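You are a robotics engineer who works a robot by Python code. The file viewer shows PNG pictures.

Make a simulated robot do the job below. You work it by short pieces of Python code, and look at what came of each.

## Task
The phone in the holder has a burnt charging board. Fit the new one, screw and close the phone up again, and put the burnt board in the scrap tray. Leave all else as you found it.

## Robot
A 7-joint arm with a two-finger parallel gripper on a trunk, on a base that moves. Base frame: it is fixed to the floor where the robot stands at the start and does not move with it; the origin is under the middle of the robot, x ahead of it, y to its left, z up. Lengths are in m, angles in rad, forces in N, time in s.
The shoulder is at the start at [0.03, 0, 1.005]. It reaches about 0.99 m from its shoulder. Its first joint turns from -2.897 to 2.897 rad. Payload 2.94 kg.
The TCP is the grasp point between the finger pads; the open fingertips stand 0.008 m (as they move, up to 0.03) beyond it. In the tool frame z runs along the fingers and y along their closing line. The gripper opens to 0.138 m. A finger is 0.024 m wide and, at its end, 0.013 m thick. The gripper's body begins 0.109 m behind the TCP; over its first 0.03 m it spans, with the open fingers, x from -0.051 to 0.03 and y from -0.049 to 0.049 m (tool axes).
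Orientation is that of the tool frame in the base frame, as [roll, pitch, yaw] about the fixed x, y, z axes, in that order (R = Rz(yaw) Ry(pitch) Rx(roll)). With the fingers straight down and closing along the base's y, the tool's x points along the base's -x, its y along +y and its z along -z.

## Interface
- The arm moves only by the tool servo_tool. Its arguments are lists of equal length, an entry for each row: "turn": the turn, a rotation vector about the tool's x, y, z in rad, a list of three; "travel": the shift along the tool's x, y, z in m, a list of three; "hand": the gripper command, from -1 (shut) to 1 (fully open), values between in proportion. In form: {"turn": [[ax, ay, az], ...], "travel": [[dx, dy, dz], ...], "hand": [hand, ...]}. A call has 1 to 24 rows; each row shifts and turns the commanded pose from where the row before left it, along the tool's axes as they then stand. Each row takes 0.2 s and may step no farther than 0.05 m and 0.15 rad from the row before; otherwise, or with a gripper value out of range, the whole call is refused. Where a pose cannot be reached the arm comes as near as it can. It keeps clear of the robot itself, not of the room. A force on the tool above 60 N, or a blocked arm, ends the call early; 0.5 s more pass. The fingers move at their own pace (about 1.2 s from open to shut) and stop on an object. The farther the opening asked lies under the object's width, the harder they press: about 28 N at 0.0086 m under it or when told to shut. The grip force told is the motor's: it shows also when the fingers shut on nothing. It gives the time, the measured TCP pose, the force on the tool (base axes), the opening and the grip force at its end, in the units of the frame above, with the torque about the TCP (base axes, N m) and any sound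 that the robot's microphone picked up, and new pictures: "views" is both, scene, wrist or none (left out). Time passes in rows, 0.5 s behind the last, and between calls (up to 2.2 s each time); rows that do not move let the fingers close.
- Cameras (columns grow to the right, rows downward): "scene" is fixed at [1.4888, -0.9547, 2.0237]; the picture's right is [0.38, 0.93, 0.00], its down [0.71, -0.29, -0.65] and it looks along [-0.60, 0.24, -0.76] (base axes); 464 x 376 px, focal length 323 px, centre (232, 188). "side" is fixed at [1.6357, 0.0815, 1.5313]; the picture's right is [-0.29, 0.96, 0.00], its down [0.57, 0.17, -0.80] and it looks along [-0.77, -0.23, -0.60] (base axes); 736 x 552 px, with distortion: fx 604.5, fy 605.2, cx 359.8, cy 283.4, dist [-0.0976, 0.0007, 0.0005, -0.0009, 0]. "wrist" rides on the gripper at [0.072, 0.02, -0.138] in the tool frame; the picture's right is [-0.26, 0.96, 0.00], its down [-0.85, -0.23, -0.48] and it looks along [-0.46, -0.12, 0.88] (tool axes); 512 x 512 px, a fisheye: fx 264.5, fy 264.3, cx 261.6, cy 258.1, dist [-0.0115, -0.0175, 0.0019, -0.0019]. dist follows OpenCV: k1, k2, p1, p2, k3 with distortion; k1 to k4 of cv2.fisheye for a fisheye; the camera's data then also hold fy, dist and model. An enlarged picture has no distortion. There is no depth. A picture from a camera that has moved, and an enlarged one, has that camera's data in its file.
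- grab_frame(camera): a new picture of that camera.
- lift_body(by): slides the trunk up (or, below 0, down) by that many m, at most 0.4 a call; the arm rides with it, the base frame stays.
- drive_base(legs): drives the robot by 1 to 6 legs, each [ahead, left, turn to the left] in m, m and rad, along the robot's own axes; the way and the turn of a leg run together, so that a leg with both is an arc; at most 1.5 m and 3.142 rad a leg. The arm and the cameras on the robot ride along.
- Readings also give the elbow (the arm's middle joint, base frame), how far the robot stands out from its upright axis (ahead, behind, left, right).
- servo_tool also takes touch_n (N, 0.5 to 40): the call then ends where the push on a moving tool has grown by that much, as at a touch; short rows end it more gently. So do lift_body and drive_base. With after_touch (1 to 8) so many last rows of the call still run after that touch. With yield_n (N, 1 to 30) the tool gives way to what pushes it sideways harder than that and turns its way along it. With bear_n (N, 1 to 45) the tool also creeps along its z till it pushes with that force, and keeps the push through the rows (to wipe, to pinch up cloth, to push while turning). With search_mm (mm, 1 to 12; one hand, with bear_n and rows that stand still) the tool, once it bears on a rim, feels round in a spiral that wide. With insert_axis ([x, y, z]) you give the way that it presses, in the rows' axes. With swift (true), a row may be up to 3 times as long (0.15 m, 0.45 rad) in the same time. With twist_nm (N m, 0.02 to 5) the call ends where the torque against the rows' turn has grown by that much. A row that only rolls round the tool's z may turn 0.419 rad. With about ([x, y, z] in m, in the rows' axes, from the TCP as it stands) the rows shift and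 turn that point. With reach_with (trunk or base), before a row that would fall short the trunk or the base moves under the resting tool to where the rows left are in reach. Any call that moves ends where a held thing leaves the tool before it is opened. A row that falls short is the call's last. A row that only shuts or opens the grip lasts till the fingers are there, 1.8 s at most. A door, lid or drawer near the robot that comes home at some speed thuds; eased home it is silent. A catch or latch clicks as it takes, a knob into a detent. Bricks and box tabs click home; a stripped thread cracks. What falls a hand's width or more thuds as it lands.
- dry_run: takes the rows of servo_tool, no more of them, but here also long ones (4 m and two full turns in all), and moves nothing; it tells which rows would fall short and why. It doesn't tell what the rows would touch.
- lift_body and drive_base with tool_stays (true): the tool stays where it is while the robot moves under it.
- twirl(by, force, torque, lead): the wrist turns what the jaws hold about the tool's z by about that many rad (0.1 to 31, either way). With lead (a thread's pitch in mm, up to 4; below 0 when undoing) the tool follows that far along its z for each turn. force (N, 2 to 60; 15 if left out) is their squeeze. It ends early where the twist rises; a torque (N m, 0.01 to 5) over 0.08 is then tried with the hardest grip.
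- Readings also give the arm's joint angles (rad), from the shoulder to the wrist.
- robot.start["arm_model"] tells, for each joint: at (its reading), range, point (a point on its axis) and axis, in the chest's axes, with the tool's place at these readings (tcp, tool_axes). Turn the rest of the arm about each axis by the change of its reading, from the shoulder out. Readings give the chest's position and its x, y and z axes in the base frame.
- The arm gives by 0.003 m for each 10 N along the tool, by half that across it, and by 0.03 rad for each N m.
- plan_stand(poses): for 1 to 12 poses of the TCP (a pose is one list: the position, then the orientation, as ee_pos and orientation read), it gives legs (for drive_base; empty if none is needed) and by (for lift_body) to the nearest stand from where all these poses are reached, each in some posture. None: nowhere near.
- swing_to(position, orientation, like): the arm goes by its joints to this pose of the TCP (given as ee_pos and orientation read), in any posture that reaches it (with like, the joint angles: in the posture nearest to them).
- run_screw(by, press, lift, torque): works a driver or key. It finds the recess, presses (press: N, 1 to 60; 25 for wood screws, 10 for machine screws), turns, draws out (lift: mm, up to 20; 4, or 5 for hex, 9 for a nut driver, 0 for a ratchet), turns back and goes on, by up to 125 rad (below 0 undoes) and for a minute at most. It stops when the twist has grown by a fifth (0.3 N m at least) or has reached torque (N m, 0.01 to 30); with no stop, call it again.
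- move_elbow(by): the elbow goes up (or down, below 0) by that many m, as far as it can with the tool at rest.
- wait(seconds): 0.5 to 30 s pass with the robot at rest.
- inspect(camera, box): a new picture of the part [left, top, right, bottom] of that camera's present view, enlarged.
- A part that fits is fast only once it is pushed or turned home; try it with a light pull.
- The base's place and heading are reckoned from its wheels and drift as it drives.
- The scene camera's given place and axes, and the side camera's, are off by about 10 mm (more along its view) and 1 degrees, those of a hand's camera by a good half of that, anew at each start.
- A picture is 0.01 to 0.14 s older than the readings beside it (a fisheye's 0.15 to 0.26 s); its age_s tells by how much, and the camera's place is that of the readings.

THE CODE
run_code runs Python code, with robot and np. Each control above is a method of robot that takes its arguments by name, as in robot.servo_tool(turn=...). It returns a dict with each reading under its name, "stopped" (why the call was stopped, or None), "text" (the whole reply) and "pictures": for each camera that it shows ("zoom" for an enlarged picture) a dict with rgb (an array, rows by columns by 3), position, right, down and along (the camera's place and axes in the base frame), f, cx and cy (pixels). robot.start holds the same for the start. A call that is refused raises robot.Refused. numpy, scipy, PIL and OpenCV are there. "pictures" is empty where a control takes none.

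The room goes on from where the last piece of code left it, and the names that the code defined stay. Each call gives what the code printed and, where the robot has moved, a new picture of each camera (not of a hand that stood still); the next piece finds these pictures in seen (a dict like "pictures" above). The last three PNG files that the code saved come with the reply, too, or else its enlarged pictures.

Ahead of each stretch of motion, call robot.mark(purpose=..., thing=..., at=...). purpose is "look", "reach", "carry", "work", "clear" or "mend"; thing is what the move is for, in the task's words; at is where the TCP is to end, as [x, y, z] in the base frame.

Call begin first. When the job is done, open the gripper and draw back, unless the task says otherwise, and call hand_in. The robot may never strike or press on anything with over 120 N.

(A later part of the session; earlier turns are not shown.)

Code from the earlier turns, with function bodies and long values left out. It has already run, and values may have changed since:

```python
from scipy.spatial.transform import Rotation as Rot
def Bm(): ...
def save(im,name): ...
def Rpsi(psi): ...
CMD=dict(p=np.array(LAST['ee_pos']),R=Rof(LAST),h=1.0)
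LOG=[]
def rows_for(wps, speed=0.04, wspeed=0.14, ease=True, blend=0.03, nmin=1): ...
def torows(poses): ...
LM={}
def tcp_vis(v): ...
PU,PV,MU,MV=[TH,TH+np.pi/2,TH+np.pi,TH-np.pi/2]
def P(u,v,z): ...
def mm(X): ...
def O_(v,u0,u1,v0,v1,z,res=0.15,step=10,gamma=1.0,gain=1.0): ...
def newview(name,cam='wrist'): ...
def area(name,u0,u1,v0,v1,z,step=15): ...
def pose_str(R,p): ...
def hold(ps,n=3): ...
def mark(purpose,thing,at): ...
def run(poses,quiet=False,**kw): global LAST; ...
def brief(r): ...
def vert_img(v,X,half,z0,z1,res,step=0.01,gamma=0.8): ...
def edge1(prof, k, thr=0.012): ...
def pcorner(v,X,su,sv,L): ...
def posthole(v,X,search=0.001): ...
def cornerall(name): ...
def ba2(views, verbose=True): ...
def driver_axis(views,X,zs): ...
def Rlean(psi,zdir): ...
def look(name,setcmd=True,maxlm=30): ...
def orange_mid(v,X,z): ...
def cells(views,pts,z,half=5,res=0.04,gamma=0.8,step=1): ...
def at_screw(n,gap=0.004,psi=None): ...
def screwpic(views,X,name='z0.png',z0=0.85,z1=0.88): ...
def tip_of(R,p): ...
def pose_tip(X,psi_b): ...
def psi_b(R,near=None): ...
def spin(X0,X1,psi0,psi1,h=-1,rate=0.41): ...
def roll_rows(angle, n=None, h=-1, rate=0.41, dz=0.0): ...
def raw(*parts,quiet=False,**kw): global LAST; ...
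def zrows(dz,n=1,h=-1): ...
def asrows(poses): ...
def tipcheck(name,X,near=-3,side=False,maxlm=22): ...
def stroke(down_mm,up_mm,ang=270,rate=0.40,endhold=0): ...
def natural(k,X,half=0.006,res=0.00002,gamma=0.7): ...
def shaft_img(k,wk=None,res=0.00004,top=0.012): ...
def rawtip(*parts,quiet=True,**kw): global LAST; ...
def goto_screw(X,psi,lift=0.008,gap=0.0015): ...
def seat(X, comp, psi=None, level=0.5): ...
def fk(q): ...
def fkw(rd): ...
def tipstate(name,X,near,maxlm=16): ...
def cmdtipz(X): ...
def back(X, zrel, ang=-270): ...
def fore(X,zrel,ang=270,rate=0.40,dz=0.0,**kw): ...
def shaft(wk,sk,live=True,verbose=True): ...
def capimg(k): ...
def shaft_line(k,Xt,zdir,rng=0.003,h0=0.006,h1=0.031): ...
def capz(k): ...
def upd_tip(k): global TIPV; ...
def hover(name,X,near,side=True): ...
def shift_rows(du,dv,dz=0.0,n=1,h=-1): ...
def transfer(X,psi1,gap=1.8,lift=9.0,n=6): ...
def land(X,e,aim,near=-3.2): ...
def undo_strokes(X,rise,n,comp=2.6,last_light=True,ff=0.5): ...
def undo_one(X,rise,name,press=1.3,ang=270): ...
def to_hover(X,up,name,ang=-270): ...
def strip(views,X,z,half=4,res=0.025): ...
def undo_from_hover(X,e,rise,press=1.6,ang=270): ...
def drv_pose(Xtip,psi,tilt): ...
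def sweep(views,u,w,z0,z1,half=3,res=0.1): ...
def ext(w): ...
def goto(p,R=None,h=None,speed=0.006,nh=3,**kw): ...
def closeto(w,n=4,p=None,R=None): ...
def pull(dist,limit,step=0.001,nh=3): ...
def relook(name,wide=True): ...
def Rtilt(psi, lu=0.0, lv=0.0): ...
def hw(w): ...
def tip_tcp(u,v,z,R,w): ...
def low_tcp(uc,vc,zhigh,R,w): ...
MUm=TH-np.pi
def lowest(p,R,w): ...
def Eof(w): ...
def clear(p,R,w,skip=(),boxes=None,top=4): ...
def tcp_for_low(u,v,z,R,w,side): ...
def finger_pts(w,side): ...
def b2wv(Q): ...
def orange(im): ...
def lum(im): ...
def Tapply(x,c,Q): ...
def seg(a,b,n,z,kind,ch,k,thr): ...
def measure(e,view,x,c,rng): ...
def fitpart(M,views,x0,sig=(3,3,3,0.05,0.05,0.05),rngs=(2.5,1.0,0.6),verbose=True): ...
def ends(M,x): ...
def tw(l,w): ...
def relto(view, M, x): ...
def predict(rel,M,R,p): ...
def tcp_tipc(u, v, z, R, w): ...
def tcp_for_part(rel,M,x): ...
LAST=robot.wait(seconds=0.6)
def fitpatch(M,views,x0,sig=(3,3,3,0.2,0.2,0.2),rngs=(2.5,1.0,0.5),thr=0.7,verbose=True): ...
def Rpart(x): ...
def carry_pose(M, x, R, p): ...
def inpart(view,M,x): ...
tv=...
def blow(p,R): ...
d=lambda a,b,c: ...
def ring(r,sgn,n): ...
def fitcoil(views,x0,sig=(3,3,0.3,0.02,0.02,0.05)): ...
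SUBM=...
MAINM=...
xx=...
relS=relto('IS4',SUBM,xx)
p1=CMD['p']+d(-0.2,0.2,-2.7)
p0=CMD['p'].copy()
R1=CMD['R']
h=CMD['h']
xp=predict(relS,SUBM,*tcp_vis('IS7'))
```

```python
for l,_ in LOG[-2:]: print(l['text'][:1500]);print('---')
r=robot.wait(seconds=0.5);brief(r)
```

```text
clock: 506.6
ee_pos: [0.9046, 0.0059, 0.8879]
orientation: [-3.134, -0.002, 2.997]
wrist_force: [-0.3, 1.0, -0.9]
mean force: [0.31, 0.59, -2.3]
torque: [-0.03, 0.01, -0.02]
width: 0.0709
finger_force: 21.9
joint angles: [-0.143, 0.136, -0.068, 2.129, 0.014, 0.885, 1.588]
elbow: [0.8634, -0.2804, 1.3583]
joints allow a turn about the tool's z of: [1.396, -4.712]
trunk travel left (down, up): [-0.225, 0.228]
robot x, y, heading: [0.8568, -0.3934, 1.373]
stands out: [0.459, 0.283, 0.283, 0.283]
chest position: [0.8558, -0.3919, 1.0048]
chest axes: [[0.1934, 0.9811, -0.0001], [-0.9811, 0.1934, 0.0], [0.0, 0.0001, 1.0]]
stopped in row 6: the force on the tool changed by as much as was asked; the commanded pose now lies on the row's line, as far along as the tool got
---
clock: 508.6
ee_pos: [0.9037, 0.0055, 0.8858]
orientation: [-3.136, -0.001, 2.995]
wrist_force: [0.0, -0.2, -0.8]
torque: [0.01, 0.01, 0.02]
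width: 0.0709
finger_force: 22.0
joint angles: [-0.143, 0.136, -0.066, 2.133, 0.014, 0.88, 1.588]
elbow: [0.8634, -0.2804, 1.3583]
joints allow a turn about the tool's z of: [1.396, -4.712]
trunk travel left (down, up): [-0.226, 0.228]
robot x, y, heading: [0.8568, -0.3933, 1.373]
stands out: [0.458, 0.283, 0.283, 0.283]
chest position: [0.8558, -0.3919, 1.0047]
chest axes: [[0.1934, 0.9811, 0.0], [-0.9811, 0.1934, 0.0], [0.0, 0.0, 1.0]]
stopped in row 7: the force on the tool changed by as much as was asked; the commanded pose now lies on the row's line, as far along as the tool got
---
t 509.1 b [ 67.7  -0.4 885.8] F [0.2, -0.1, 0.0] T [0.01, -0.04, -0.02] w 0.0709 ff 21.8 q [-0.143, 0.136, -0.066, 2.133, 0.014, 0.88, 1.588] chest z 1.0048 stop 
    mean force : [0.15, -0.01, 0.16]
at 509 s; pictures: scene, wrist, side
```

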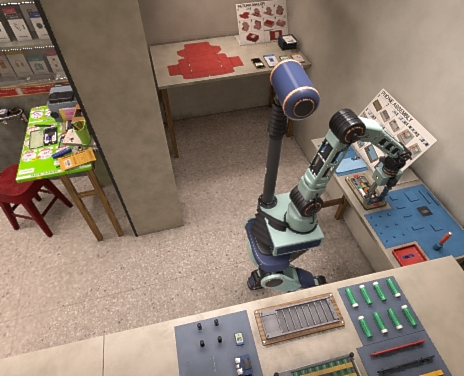

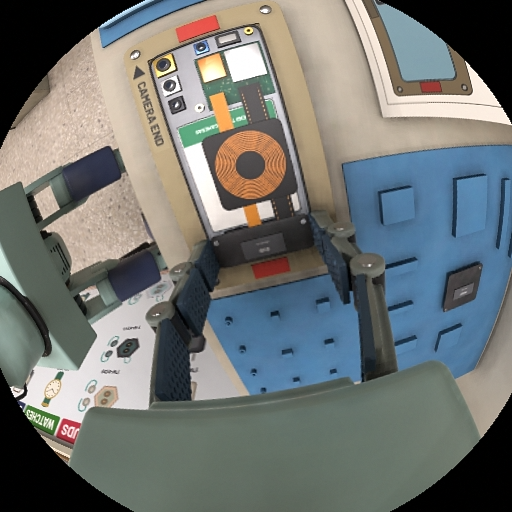

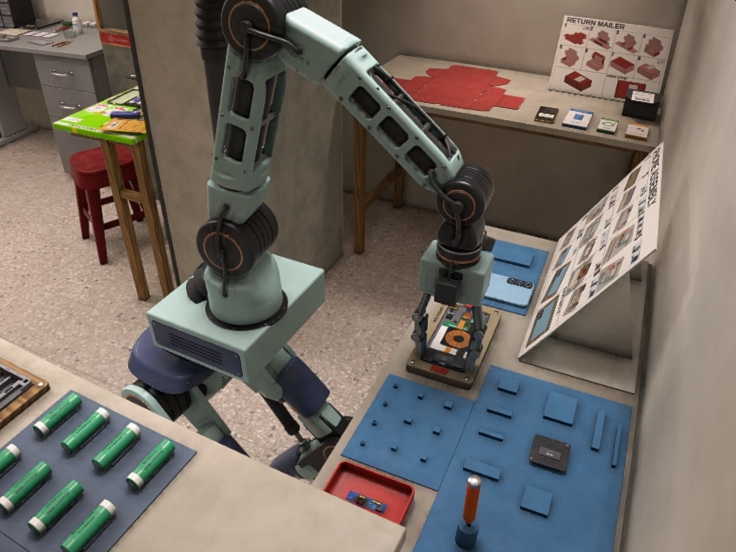

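```python
p0=CMD['p'].copy();R1=CMD['R'];h=CMD['h']
run([(p0+d(0,-0.1,-z),R1,h) for z in np.arange(0.7,7.1,0.7)],touch_n=13)
look('IS8',setcmd=False)
xp=predict(relS,SUBM,*tcp_vis('IS8'));print(np.round(xp,3));ends(SUBM,xp)
area('IS8',52,82,-36,36,857,step=13)
newview('S_IS8','side');area('S_IS8',52,82,-36,36,857,step=25)
fitpatch(SUBM,['IS8','S_IS8'],xp,sig=(2,2,0.5,0.01,0.01,0.03))
save(np.hstack([natural('IS8',P(58.2,v,859),0.006,0.00003) for v in (-30.8,31)]),'a.png')
```

```text
t 511.5 b [ 67.8  -0.1 885.9] F [-1.4, -1.4, 2.1] T [-0.02, -0.03, -0.02] w 0.0709 ff 21.6 q [-0.143, 0.138, -0.068, 2.131, 0.016, 0.881, 1.588] chest z 1.0046 stop stopped in row 10: the force on the tool changed by as much as was asked; the commanded pose now lies on the r
    heard : snap
   meas-cmd mm [ 0.69 -0.51  0.1 ] mrad [-0.6  1.1 -1. ]
 pnp IS8 29 rms 1.04 d [-0.2  -1.79  3.29 -0.48  1.14  1.28] sd [0.56 0.4  0.18 0.03 0.04 0.04]
  tcp [ 67.39   0.78 887.29] psi -3.1332 lean(u,v) [-1.1 -7.5] mrad | vis-cmd [0.32 0.41 1.49] [-1.5  0.2  2.2]
[ 0.273  0.454  0.448 -0.008  0.     0.004]
     S1 [0.16 0.42 0.21]     S2 [0.39 0.42 0.69]
  patchfit {'IS8': 8, 'S_IS8': 6} med 0.82 t [0.22 0.44 0.4 ] rot mrad [-2.8 -1.   3.7] sd [0.04 0.03 0.08] [5.3 6.8 2.7]
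at 512 s; pictures: scene, wrist, side, a.png
```

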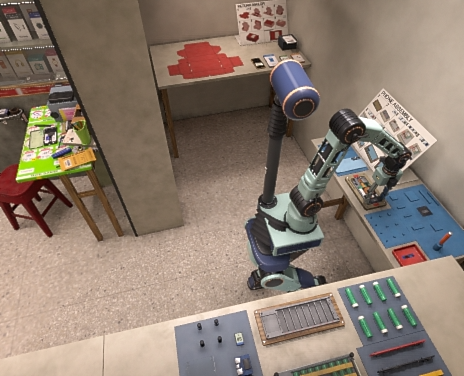

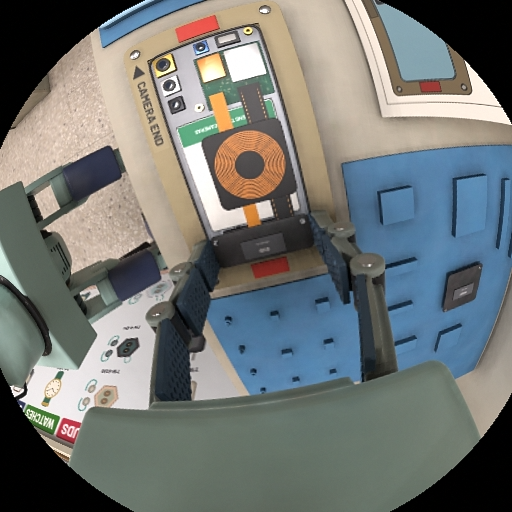

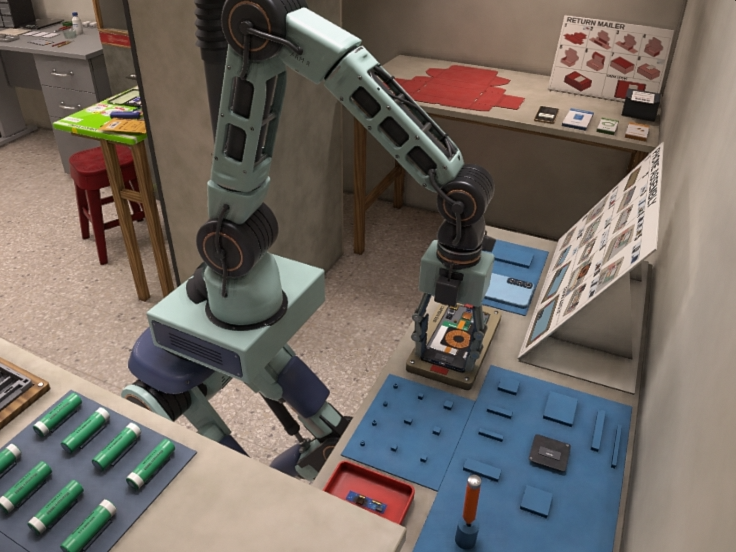

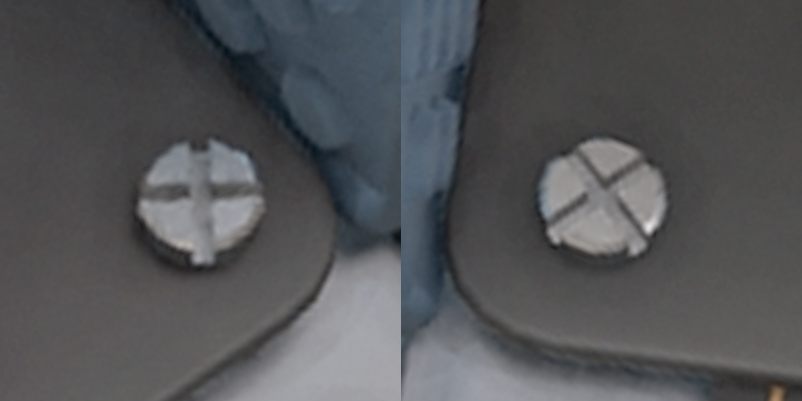

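```python
p0=CMD['p'].copy();R1=CMD['R']
mark('clear','SUB plate',p0+d(0,0,10))
run([(p0+d(0,0,-0.3),R1,hw(75))]*3+[(p0+d(0,0,3),R1,hw(75)),(p0+d(0,0,7.5),R1,hw(75))]+[(p0+d(0,0,10),R1,hw(75))]*4)
look('IS9');newview('S_IS9','side')
area('IS9',52,82,-36,36,857,step=13);area('S_IS9',52,82,-36,36,857,step=25)
xx=fitpatch(SUBM,['IS9','S_IS9'],np.zeros(6),sig=(2,2,1,0.02,0.02,0.03));ends(SUBM,xx)
fitpart(SUBM,['IS9','S_IS9'],np.zeros(6),sig=(2,2,1,0.02,0.02,0.03))
print('ref');fitpatch(SUBM,['Z1','S_Z1'],np.zeros(6),sig=(2,2,1,0.02,0.02,0.03));fitpart(SUBM,['Z1','S_Z1'],np.zeros(6),sig=(2,2,1,0.02,0.02,0.03))
save(np.vstack([np.hstack([natural(k,P(58.2,v,859),0.006,0.00003) for v in (-30.8,31)]) for k in ('IS9','Z2')]),'a.png')
```

```text
t 513.7 b [ 68.2   0.7 898.2] F [-0.2, 0.6, -0.6] T [0.0, 0.04, -0.03] w 0.0745 ff 0.0 q [-0.143, 0.122, -0.068, 2.119, 0.012, 0.908, 1.588] chest z 1.0048 stop 
    mean force : [-0.05, -0.1, -0.2]
   meas-cmd mm [1.16 0.37 2.4 ] mrad [-0.6  1.1 -1. ]
 pnp IS9 29 rms 0.86 d [-1.02 -2.15  1.76 -0.14  0.1  -0.99] sd [0.57 0.42 0.17 0.04 0.04 0.04]
  tcp [ 68.12   0.64 896.34] psi -3.1342 lean(u,v) [ 0.2 -6.6] mrad | vis-cmd [1.05 0.28 0.54] [-0.6 -1.1  1.2]
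  patchfit {'IS9': 8, 'S_IS9': 6} med 0.31 t [-0.   -0.01  0.08] rot mrad [-1.4 -1.9  4.1] sd [0.03 0.02 0.07] [5.5 7.9 2.5]
     S1 [-0.13 -0.05  0.02]     S2 [ 0.12 -0.05  0.11]
  fit {'IS9': 20, 'S_IS9': 31} med 0.046 t [0.33 0.   0.51] rot mrad [-0.6 22.7  1.7] sd [0.02 0.04 0.03] [1.5 2.8 1.1]
ref
  patchfit {'Z1': 8, 'S_Z1': 6} med 0.25 t [-0.03 -0.    0.06] rot mrad [0.1 0.6 0.2] sd [0.03 0.02 0.07] [5.6 8.  2.5]
  fit {'Z1': 19, 'S_Z1': 29} med 0.026 t [ 0.35 -0.34  0.52] rot mrad [-2.5 22.8  1.9] sd [0.02 0.05 0.03] [1.5 2.7 1. ]
at 514 s; pictures: scene, wrist, side, a.png
```

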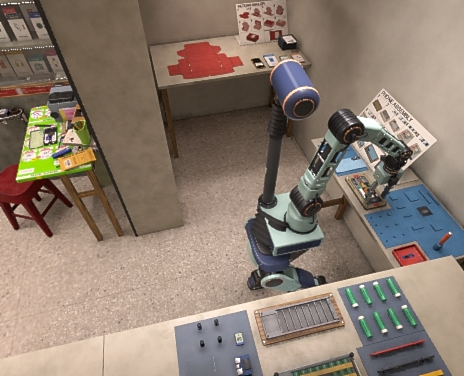

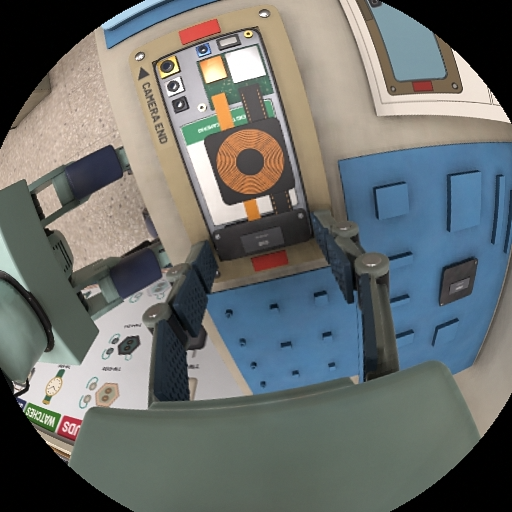

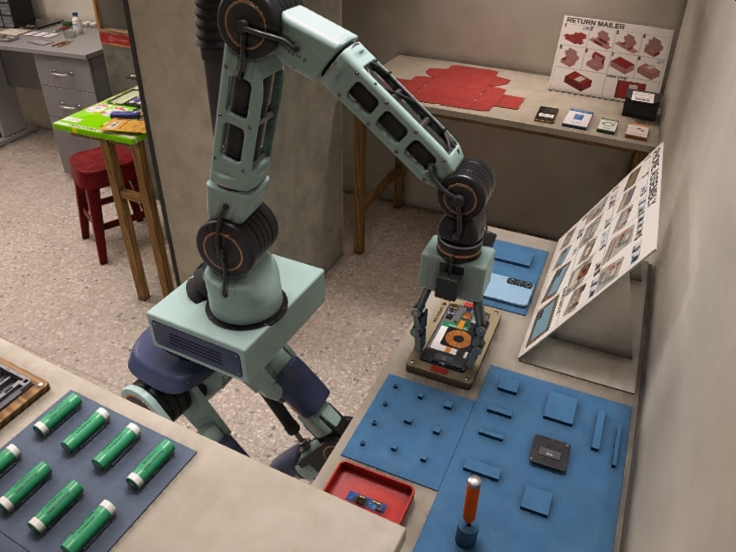

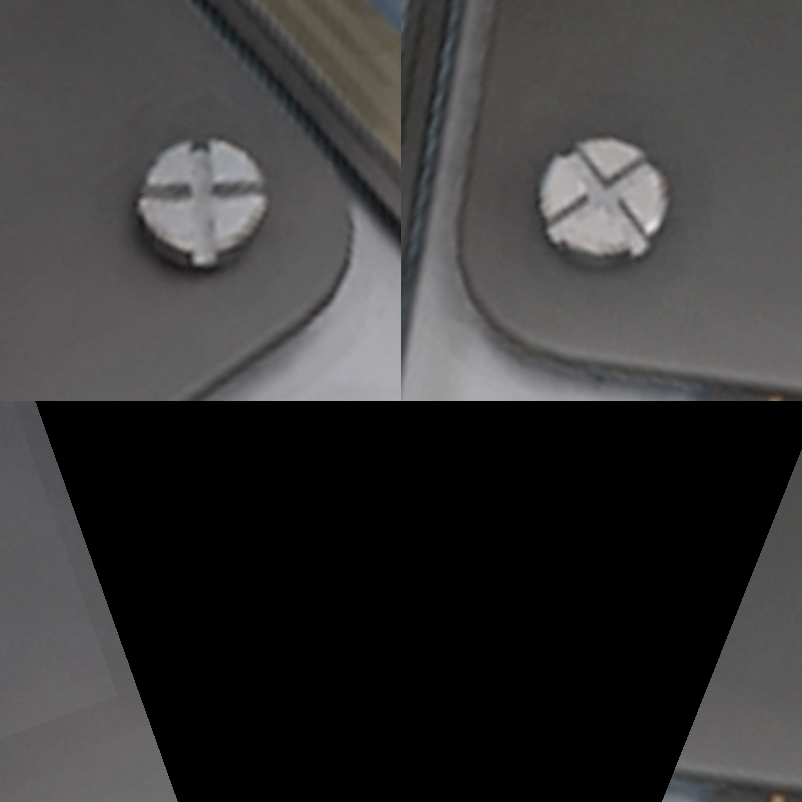

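```python
xm=np.array([233.64,185.68,-11.55,0,0,0.0085]);cM=MAINM['c']+xm[:3];print(cM,MV,MUm)
Rg=Rpsi(MV+0.0085);pg=P(cM[0],cM[1],cM[2]-3.3+Eof(51.5)+0.15);ph=pg+d(0,0,8.5)
p=CMD['p'].copy();R=CMD['R']
Rmid=R@Rot.from_rotvec(Rot.from_matrix(R.T@Rg).as_rotvec()*0.06).as_matrix()
ps=rows_for([(p+d(4,7,7),Rmid,hw(73)),(P(cM[0]-8,cM[1]-14,902),Rg,hw(57.5)),(ph,Rg,hw(57.5))],speed=0.026,blend=0.012)
print(len(ps),[mm(q[0]).round(0).tolist() for q in ps])
print(robot.dry_run(**torows(ps))['text'][:400])
mark('reach','MAIN plate',pg)
run(hold(ps))
look('IM1');newview('S_IM1','side')
area('IM1',152,206,168,222,845.5,step=13)
xm1=fitpatch(MAINM,['IM1'],xm,sig=(2,2,0.05,0.003,0.003,0.03));fitpart(MAINM,['IM1'],xm,sig=(2,2,0.05,0.003,0.003,0.03))
save(np.array(O_('IM1',130,230,150,240,845.5,res=0.12,step=10,gamma=0.6)),'a.png')
```

```text
[178.99 194.83 845.55] -1.7205925544794736 -3.2913888812743703
14 [[71.0, 6.0, 901.0], [79.0, 20.0, 903.0], [88.0, 36.0, 903.0], [98.0, 52.0, 903.0], [107.0, 68.0, 903.0], [116.0, 84.0, 903.0], [125.0, 100.0, 903.0], [134.0, 116.0, 902.0], [143.0, 132.0, 902.0], [152.0, 148.0, 902.0], [161.0, 164.0, 902.0], [170.0, 179.0, 901.0], [176.0, 190.0, 891.0], [179.0, 195.0, 886.0]]
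every row is in reach
t 517.2 b [178.3 193.1 886.8] F [-0.6, 0.5, 0.1] T [-0.01, 0.0, -0.03] w 0.0579 ff 0.1 q [0.195, 0.635, 0.106, 1.375, -0.068, 1.133, -0.136] chest z 1.0048 stop 
    mean force : [-0.21, 0.13, -0.13]
   meas-cmd mm [-0.64 -1.71  1.07] mrad [2.  0.6 2.1]
 pnp IM1 32 rms 1.28 d [ 0.33  0.71  2.13 -1.56  1.18 -0.  ] sd [0.6  0.67 0.23 0.05 0.04 0.05]
  tcp [176.7  193.53 886.35] psi -1.5579 lean(u,v) [-1.7  1.3] mrad | vis-cmd [-2.29 -1.3   0.62] [1.3 1.6 4.4]
  patchfit {'IM1': 8} med 0.24 t [233.56 185.7  -11.55] rot mrad [ 0.8 -0.2 10.4] sd [0.02 0.03 0.05] [2.6 2.9 1.9]
  fit {'IM1': 31} med 0.036 t [233.63 185.86 -11.53] rot mrad [ 4.2 -1.8  9.1] sd [0.03 0.03 0.05] [1.7 2.7 1.5]
at 517 s; pictures: scene, wrist, side, a.png
```

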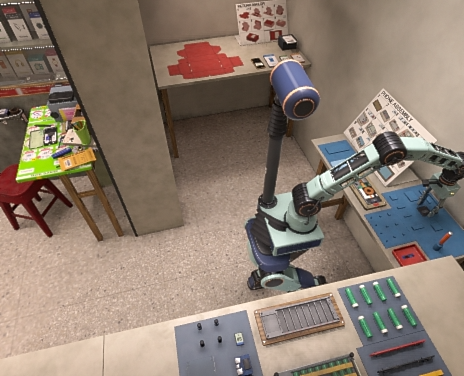

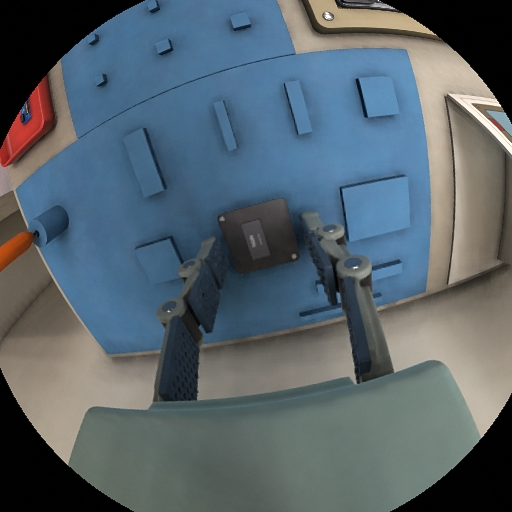

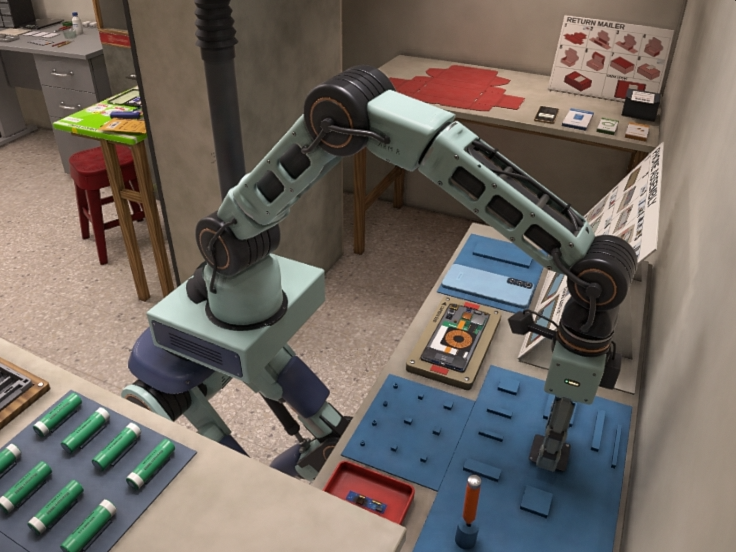

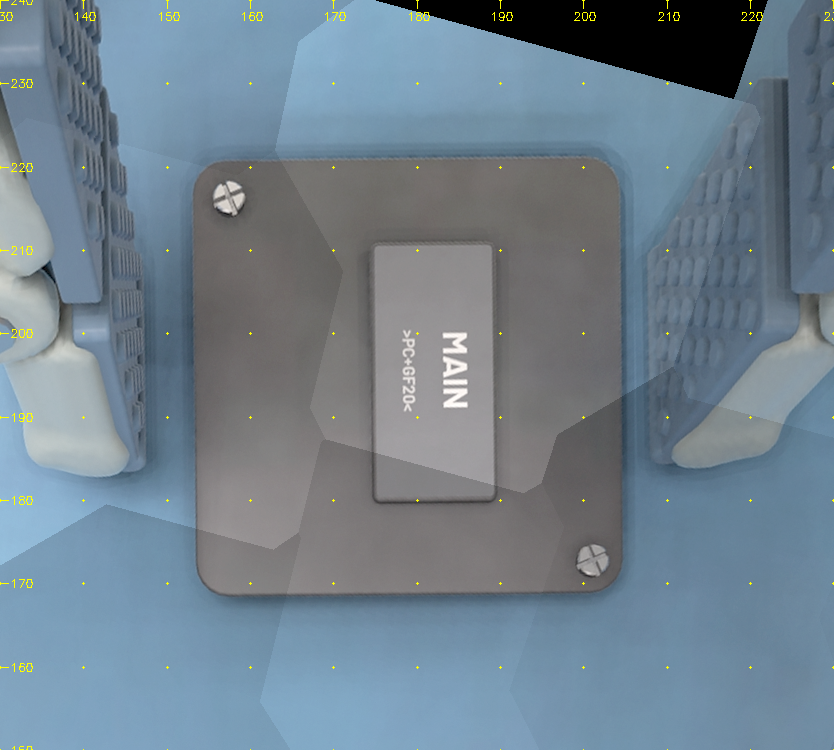

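```python
xm=np.array([233.6,185.72,-11.55,0,0,0.0095]);cM=MAINM['c']+xm[:3]
Rg=Rpsi(MV+0.0095);pg=P(cM[0],cM[1],cM[2]-3.3+Eof(51.5)+0.15)
ps=rows_for([(pg+d(0,0,5.5),Rg,CMD['h']),(pg,Rg,CMD['h'])],speed=0.004,blend=0.002)
run(hold(ps),touch_n=4)
look('IM2',setcmd=False)
R,p=tcp_vis('IM2');print(np.round((p-pg)@Bm()*1000,2))
save(tv('IM2'),'a.png')
```

```text
t 518.8 b [180.7 194.9 876.5] F [0.8, -0.7, 0.2] T [0.01, 0.01, 0.01] w 0.0579 ff 0.1 q [0.197, 0.651, 0.103, 1.375, -0.068, 1.117, -0.131] chest z 1.0048 stop 
    mean force : [-0.34, 0.12, 0.15]
   meas-cmd mm [ 1.76  0.03 -0.73] mrad [ 1.  -0.6 -6.9]
 pnp IM2 30 rms 1.31 d [ 1.61  0.14  1.47 -1.04  0.92  0.17] sd [0.6  0.63 0.22 0.04 0.04 0.05]
  tcp [179.67 195.5  876.69] psi -1.5672 lean(u,v) [-0.9  2.1] mrad | vis-cmd [ 0.72  0.63 -0.53] [ 2.1  0.9 -5.9]
[ 0.72  0.63 -0.53]
at 519 s; pictures: scene, wrist, side, a.png
```

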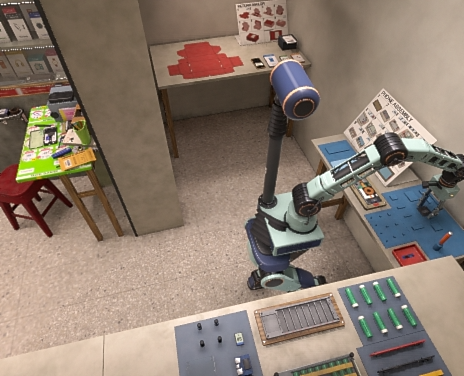

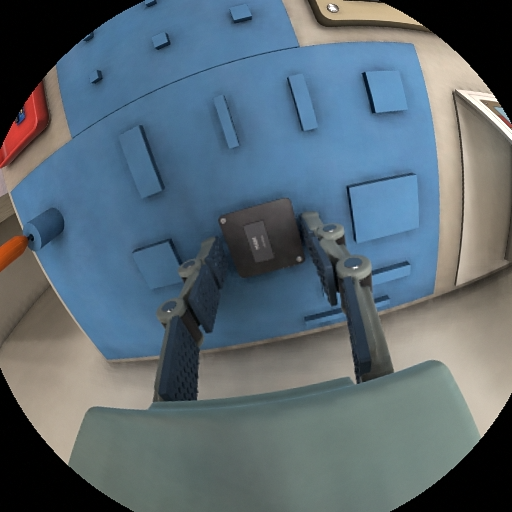

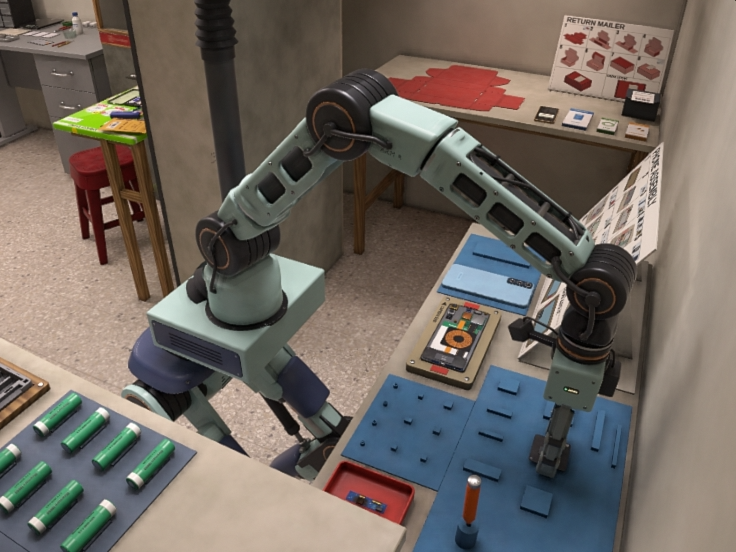

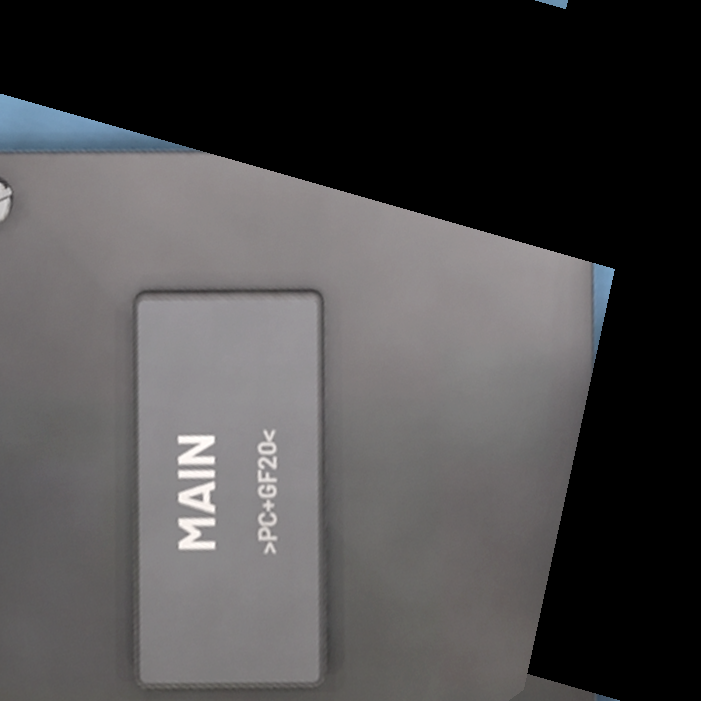

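```python
pc=CMD['p']+d(-0.7,-0.4,0.5)
run([(pc,CMD['R'],CMD['h'])]*2+[(pc,CMD['R'],hw(45.5))]*5)
if 0.050<LAST['width']<0.053:
    look('IM3');area('IM3',152,206,168,222,845.5,step=13)
    xx=fitpatch(MAINM,['IM3'],xm,sig=(2,2,0.1,0.003,0.003,0.03));relM=relto('IM3',MAINM,xx)
    Rh,ph=tcp_for_part(relM,MAINM,np.array([0,0,8.5,0,0,0.]));print(pose_str(Rh,ph))
    mark('carry','MAIN plate',ph-d(0,0,6))
    h=CMD['h'];b1=mm(ph);R=CMD['R']
    ps=rows_for([(P(177,192,902),R,h),(P(85,85,904),Rh,h),(P(b1[0]+10,b1[1]+5,904),Rh,h),(ph,Rh,h)],speed=0.018,blend=0.012)
    print(len(ps),[mm(q[0]).round(0).tolist() for q in ps])
    run(hold(ps))
    look('IM4');newview('S_IM4','side')
    xp=predict(relM,MAINM,*tcp_vis('IM4'));print(np.round(xp,3))
    area('IM4',-82,-27,-18,36,857+xp[2],step=13);area('S_IM4',-82,-27,-18,36,857+xp[2],step=25)
    xx=fitpatch(MAINM,['IM4','S_IM4'],xp,sig=(2,2,0.5,0.01,0.01,0.03));ends(MAINM,xx)
    save(np.array(O_('IM4',-100,-10,-30,50,857.1+xp[2],res=0.1,step=10,gamma=0.6)),'a.png')
```

```text
t 520.6 b [181.1 196.2 876.9] F [0.0, -0.5, 0.4] T [0.08, 0.02, -0.01] w 0.0514 ff 16.5 q [0.195, 0.648, 0.103, 1.381, -0.068, 1.114, -0.129] chest z 1.0048 stop 
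    mean force : [0.05, 0.13, -0.08]
   meas-cmd mm [ 2.87  1.7  -0.83] mrad [ 3.  -0.6 -6.9]
 pnp IM3 29 rms 1.29 d [ 1.45 -0.52  1.67 -2.31 -0.68  0.21] sd [0.67 0.62 0.23 0.04 0.04 0.05]
  tcp [178.52 194.78 877.13] psi -1.5675 lean(u,v) [-0.6  3.3] mrad | vis-cmd [ 0.27  0.31 -0.59] [ 3.2  0.6 -6.2]
  patchfit {'IM3': 8} med 0.56 t [233.28 186.01 -11.54] rot mrad [1.1 0.5 4.8] sd [0.03 0.05 0.1 ] [2.7 2.9 2.2]
tcp [-54.77   8.8  897.17] psi -1.5723 lean(u,v) [-0.1  2.2] mrad
20 [[178.0, 194.0, 886.0], [175.0, 190.0, 900.0], [165.0, 177.0, 902.0], [153.0, 164.0, 903.0], [141.0, 151.0, 903.0], [130.0, 137.0, 903.0], [118.0, 124.0, 903.0], [107.0, 110.0, 904.0], [95.0, 97.0, 904.0], [83.0, 85.0, 904.0], [68.0, 76.0, 904.0], [52.0, 67.0, 904.0], [37.0, 59.0, 904.0], [21.0, 50.0, 904.0], [6.0, 42.0, 904.0], [-10.0, 33.0, 904.0], [-25.0, 25.0, 904.0], [-41.0, 16.0, 904.0], [-51.0, 11.0, 900.0], [-55.0, 9.0, 897.0]]
t 525.3 b [-53.4   9.9 896.7] F [0.9, -0.6, 0.9] T [0.05, -0.01, 0.0] w 0.0514 ff 16.4 q [-0.155, 0.201, 0.25, 2.018, -0.056, 0.932, 0.389] chest z 1.0048 stop 
    mean force : [-0.13, 0.02, -0.2]
   meas-cmd mm [ 1.37  1.09 -0.47] mrad [-5.2  2.5  1.1]
 pnp IM4 21 rms 0.88 d [ 0.65 -1.08  2.85  0.46 -0.33  0.32] sd [0.74 0.6  0.21 0.03 0.04 0.08]
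  tcp [-52.9    9.57 897.6 ] psi -1.5678 lean(u,v) [-1.9 -3.3] mrad | vis-cmd [1.87 0.77 0.43] [-5.4  1.8  4.5]
[ 1.816  0.603  8.928 -0.005  0.002  0.005]
  patchfit {'IM4': 8, 'S_IM4': 2} med 0.72 t [1.73 0.38 9.44] rot mrad [-0.1 12.6  4.7] sd [0.04 0.09 0.19] [5.6 7.5 2.3]
     M1 [1.84 0.48 9.17]     M2 [1.64 0.28 9.71]
at 525 s; pictures: scene, wrist, side, a.png
```

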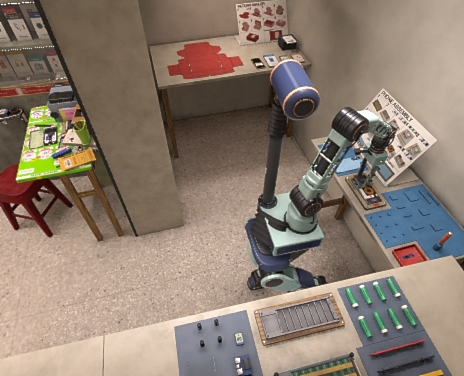

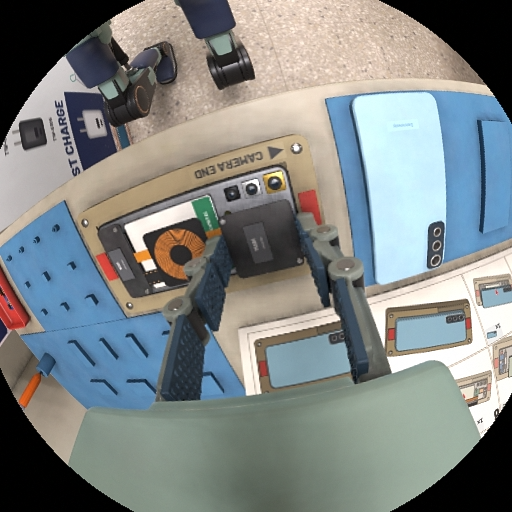

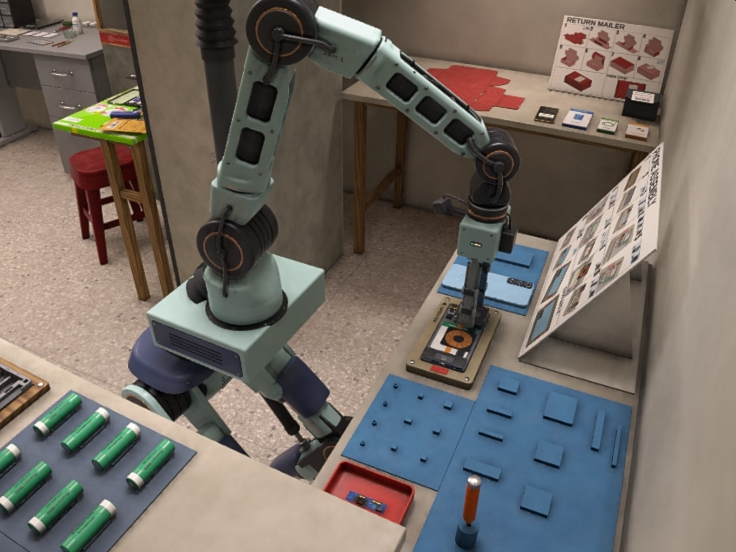

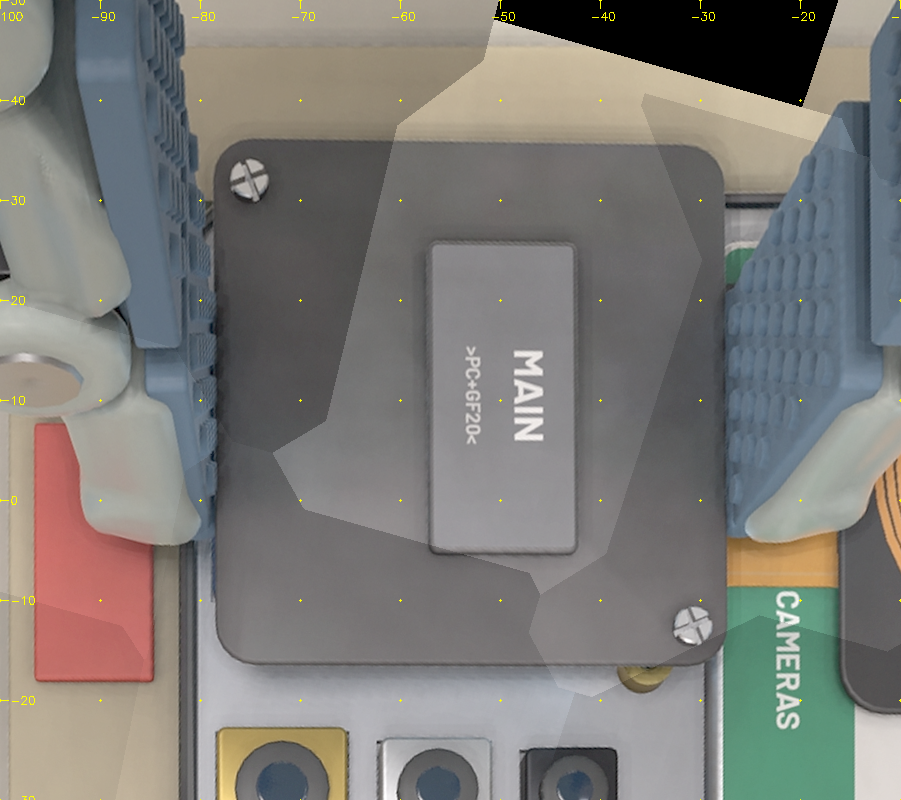

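```python
for n in LM:
    if n.startswith('k_sq1'): LM[n]['off']=False
relM=relto('IM4',MAINM,xx)
R1=Rot.from_rotvec([0,0,-0.004]).as_matrix()@CMD['R']
p1=CMD['p']+d(-1.7,-0.4,-5.2)
goto(p1,R1,speed=0.003,touch_n=3)
look('IM5',setcmd=False)
xp=predict(relM,MAINM,*tcp_vis('IM5'));print(np.round(xp,3));ends(MAINM,xp)
print(mm(tcp_vis('IM5')[1])[2]-34.98)
save(tv('IM5'),'a.png')
```

```text
t 526.9 b [-53.6   9.2 892.9] F [-0.1, 0.1, -0.7] T [-0.02, 0.01, -0.01] w 0.0514 ff 16.3 q [-0.161, 0.208, 0.25, 2.025, -0.059, 0.92, 0.403] chest z 1.0048 stop 
    mean force : [-0.02, -0.19, -0.22]
   meas-cmd mm [0.99 0.07 0.5 ] mrad [-0.8 -2.5 -7.4]
 pnp IM5 22 rms 1.12 d [ 0.99  0.18  2.04 -0.41 -0.53  0.11] sd [0.71 0.57 0.2  0.03 0.03 0.08]
  tcp [-54.01   8.79 892.91] psi -1.5759 lean(u,v) [-1.3 -3.6] mrad | vis-cmd [ 0.59 -0.39  0.51] [-0.4 -0.7 -4.1]
[ 0.646 -0.417  4.748 -0.     0.012 -0.003]
     M1 [ 0.57 -0.49  4.5 ]     M2 [ 0.72 -0.34  5.  ]
857.93
at 527 s; pictures: scene, wrist, side, a.png
```

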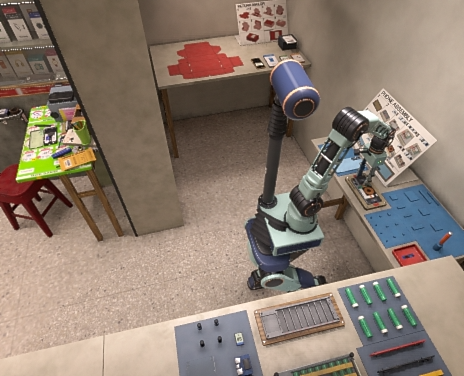

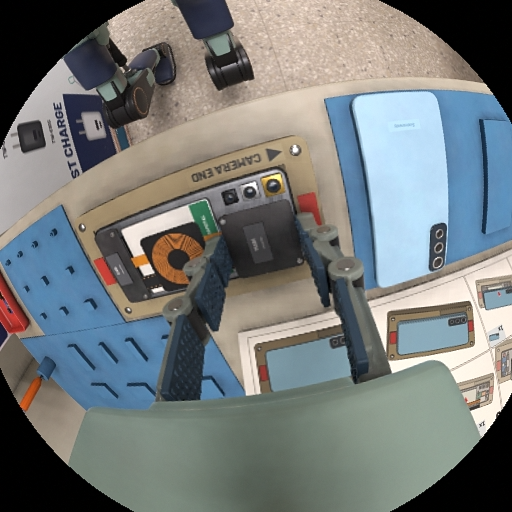

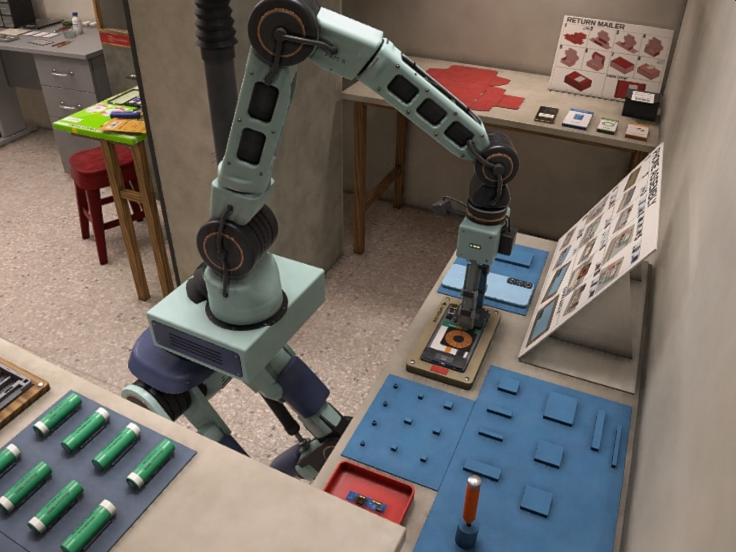

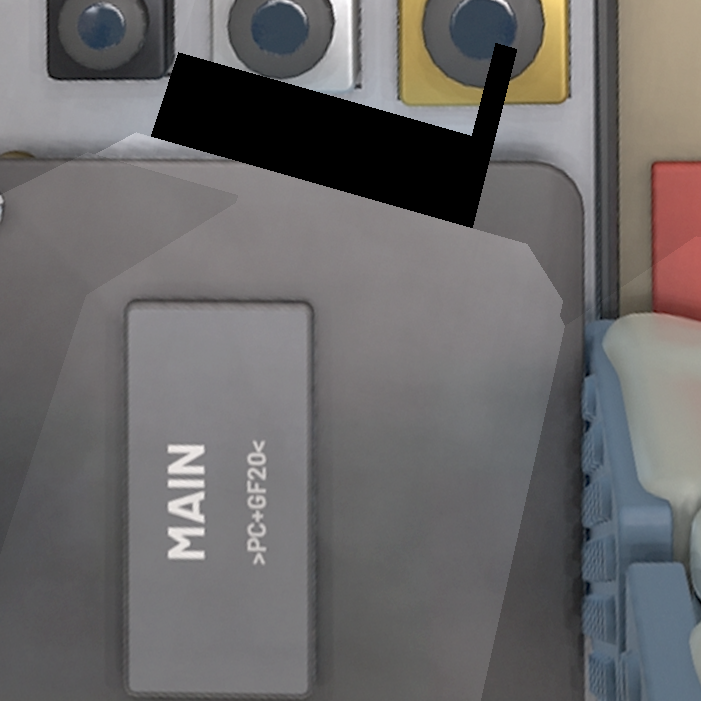

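```python
R1=Rot.from_rotvec([0,0,0.002]).as_matrix()@CMD['R']
p1=CMD['p']+d(-0.65,0.35,-1.6)
goto(p1,R1,speed=0.0015,touch_n=2.5)
look('IM6',setcmd=False)
xp=predict(relM,MAINM,*tcp_vis('IM6'));print(np.round(xp,3));ends(MAINM,xp)
print(mm(tcp_vis('IM6')[1])[2]-34.98)
area('IM6',-82,-27,-18,36,860,step=13)
save(np.array(O_('IM6',-100,-10,-30,50,857.1+xp[2],res=0.1,step=10,gamma=0.6)),'a.png')
```

```text
t 528.3 b [-54.7  10.2 891.2] F [-0.5, -0.2, 0.4] T [0.01, 0.0, -0.01] w 0.0514 ff 16.4 q [-0.161, 0.213, 0.25, 2.023, -0.061, 0.915, 0.403] chest z 1.0048 stop 
    mean force : [-0.19, -0.26, 0.91]
   meas-cmd mm [0.58 0.68 0.4 ] mrad [ 1.2 -2.5 -9.4]
 pnp IM6 21 rms 1.15 d [ 0.   -0.08  2.32 -0.06  0.24 -0.17] sd [0.73 0.59 0.21 0.03 0.03 0.08]
  tcp [-53.9    9.92 891.11] psi -1.5760 lean(u,v) [-0.6 -2.8] mrad | vis-cmd [1.34 0.39 0.3 ] [ 0.4 -1.4 -6.2]
[ 0.771  0.736  2.944  0.     0.011 -0.004]
     M1 [0.69 0.66 2.69]     M2 [0.85 0.81 3.2 ]
856.13
at 528 s; pictures: scene, wrist, side, a.png
```

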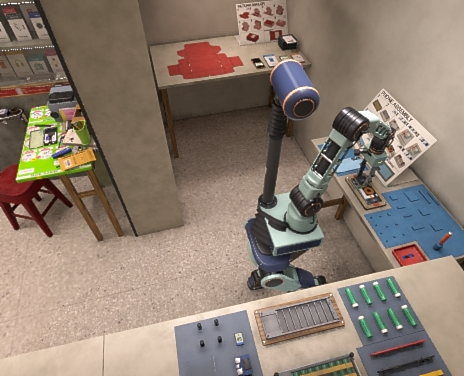

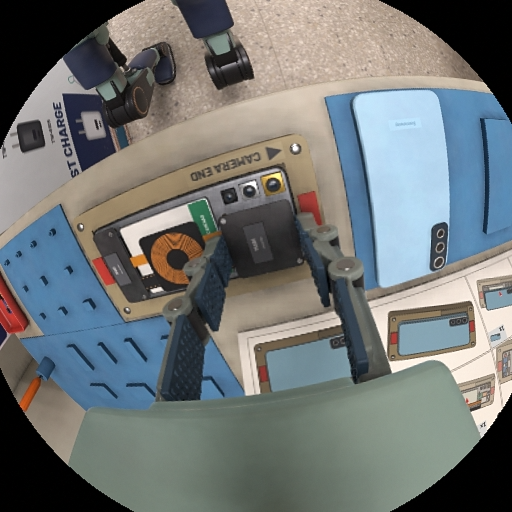

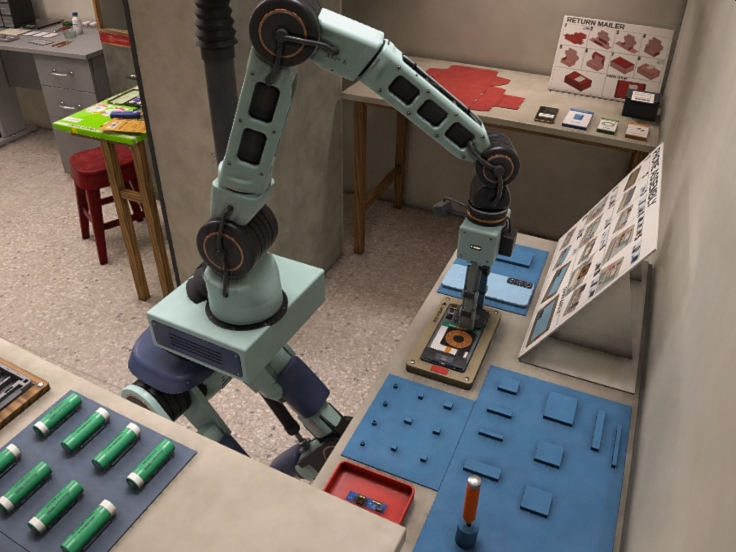

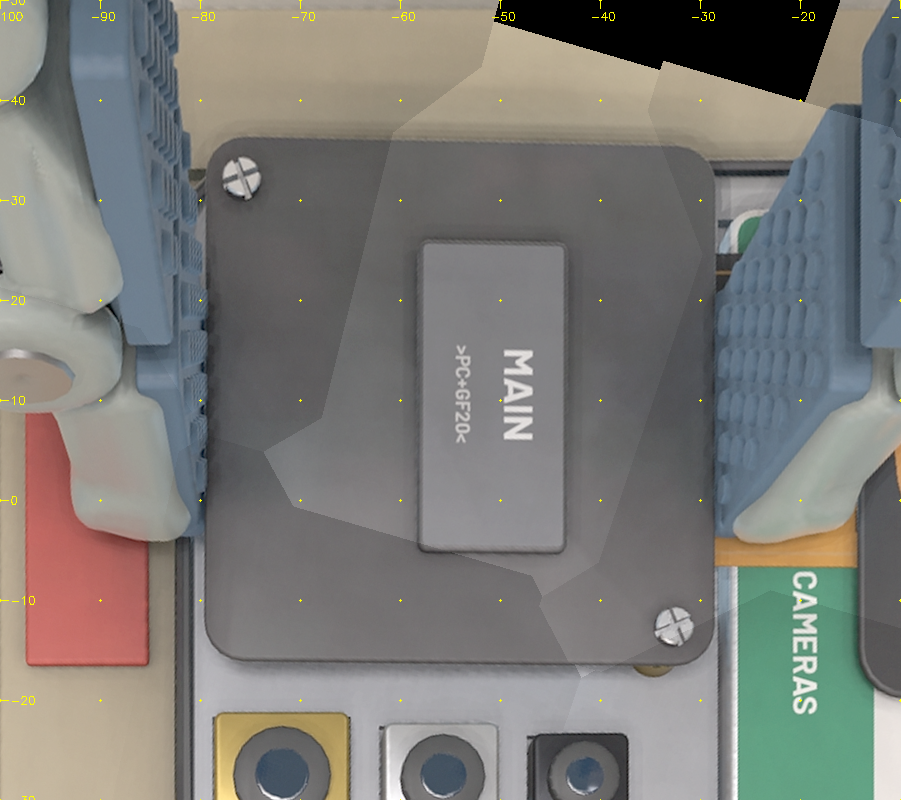

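```python
p1=CMD['p']+d(-0.7,-0.5,0.6)
run([(CMD['p']+d(-0.2,-0.1,0.5),CMD['R'],CMD['h'])]+[(p1,CMD['R'],CMD['h'])]*4)
look('IM7',setcmd=False)
xp=predict(relM,MAINM,*tcp_vis('IM7'));print(np.round(xp,3));ends(MAINM,xp)
print(mm(tcp_vis('IM7')[1])[2]-34.98);save(tv('IM7'),'a.png')
```

```text
t 529.4 b [-55.9   8.9 891.3] F [-0.1, -0.3, -0.4] T [0.0, 0.01, 0.02] w 0.0514 ff 16.4 q [-0.164, 0.211, 0.251, 2.021, -0.061, 0.918, 0.41] chest z 1.0048 stop 
    mean force : [-0.56, -0.17, -0.03]
   meas-cmd mm [ 0.06 -0.12 -0.1 ] mrad [-0.8 -2.5 -9.4]
 pnp IM7 20 rms 0.81 d [ 0.22  0.53  2.24 -0.05  0.02  0.59] sd [0.71 0.58 0.21 0.03 0.03 0.08]
  tcp [-56.07   9.26 892.24] psi -1.5765 lean(u,v) [-1.4 -3.7] mrad | vis-cmd [-0.12  0.24  0.84] [-0.5 -0.5 -6.7]
[-1.421  0.057  4.081 -0.001  0.012 -0.004]
     M1 [-1.51 -0.03  3.83]     M2 [-1.33  0.14  4.33]
857.26
at 529 s; pictures: scene, wrist, side, a.png
```

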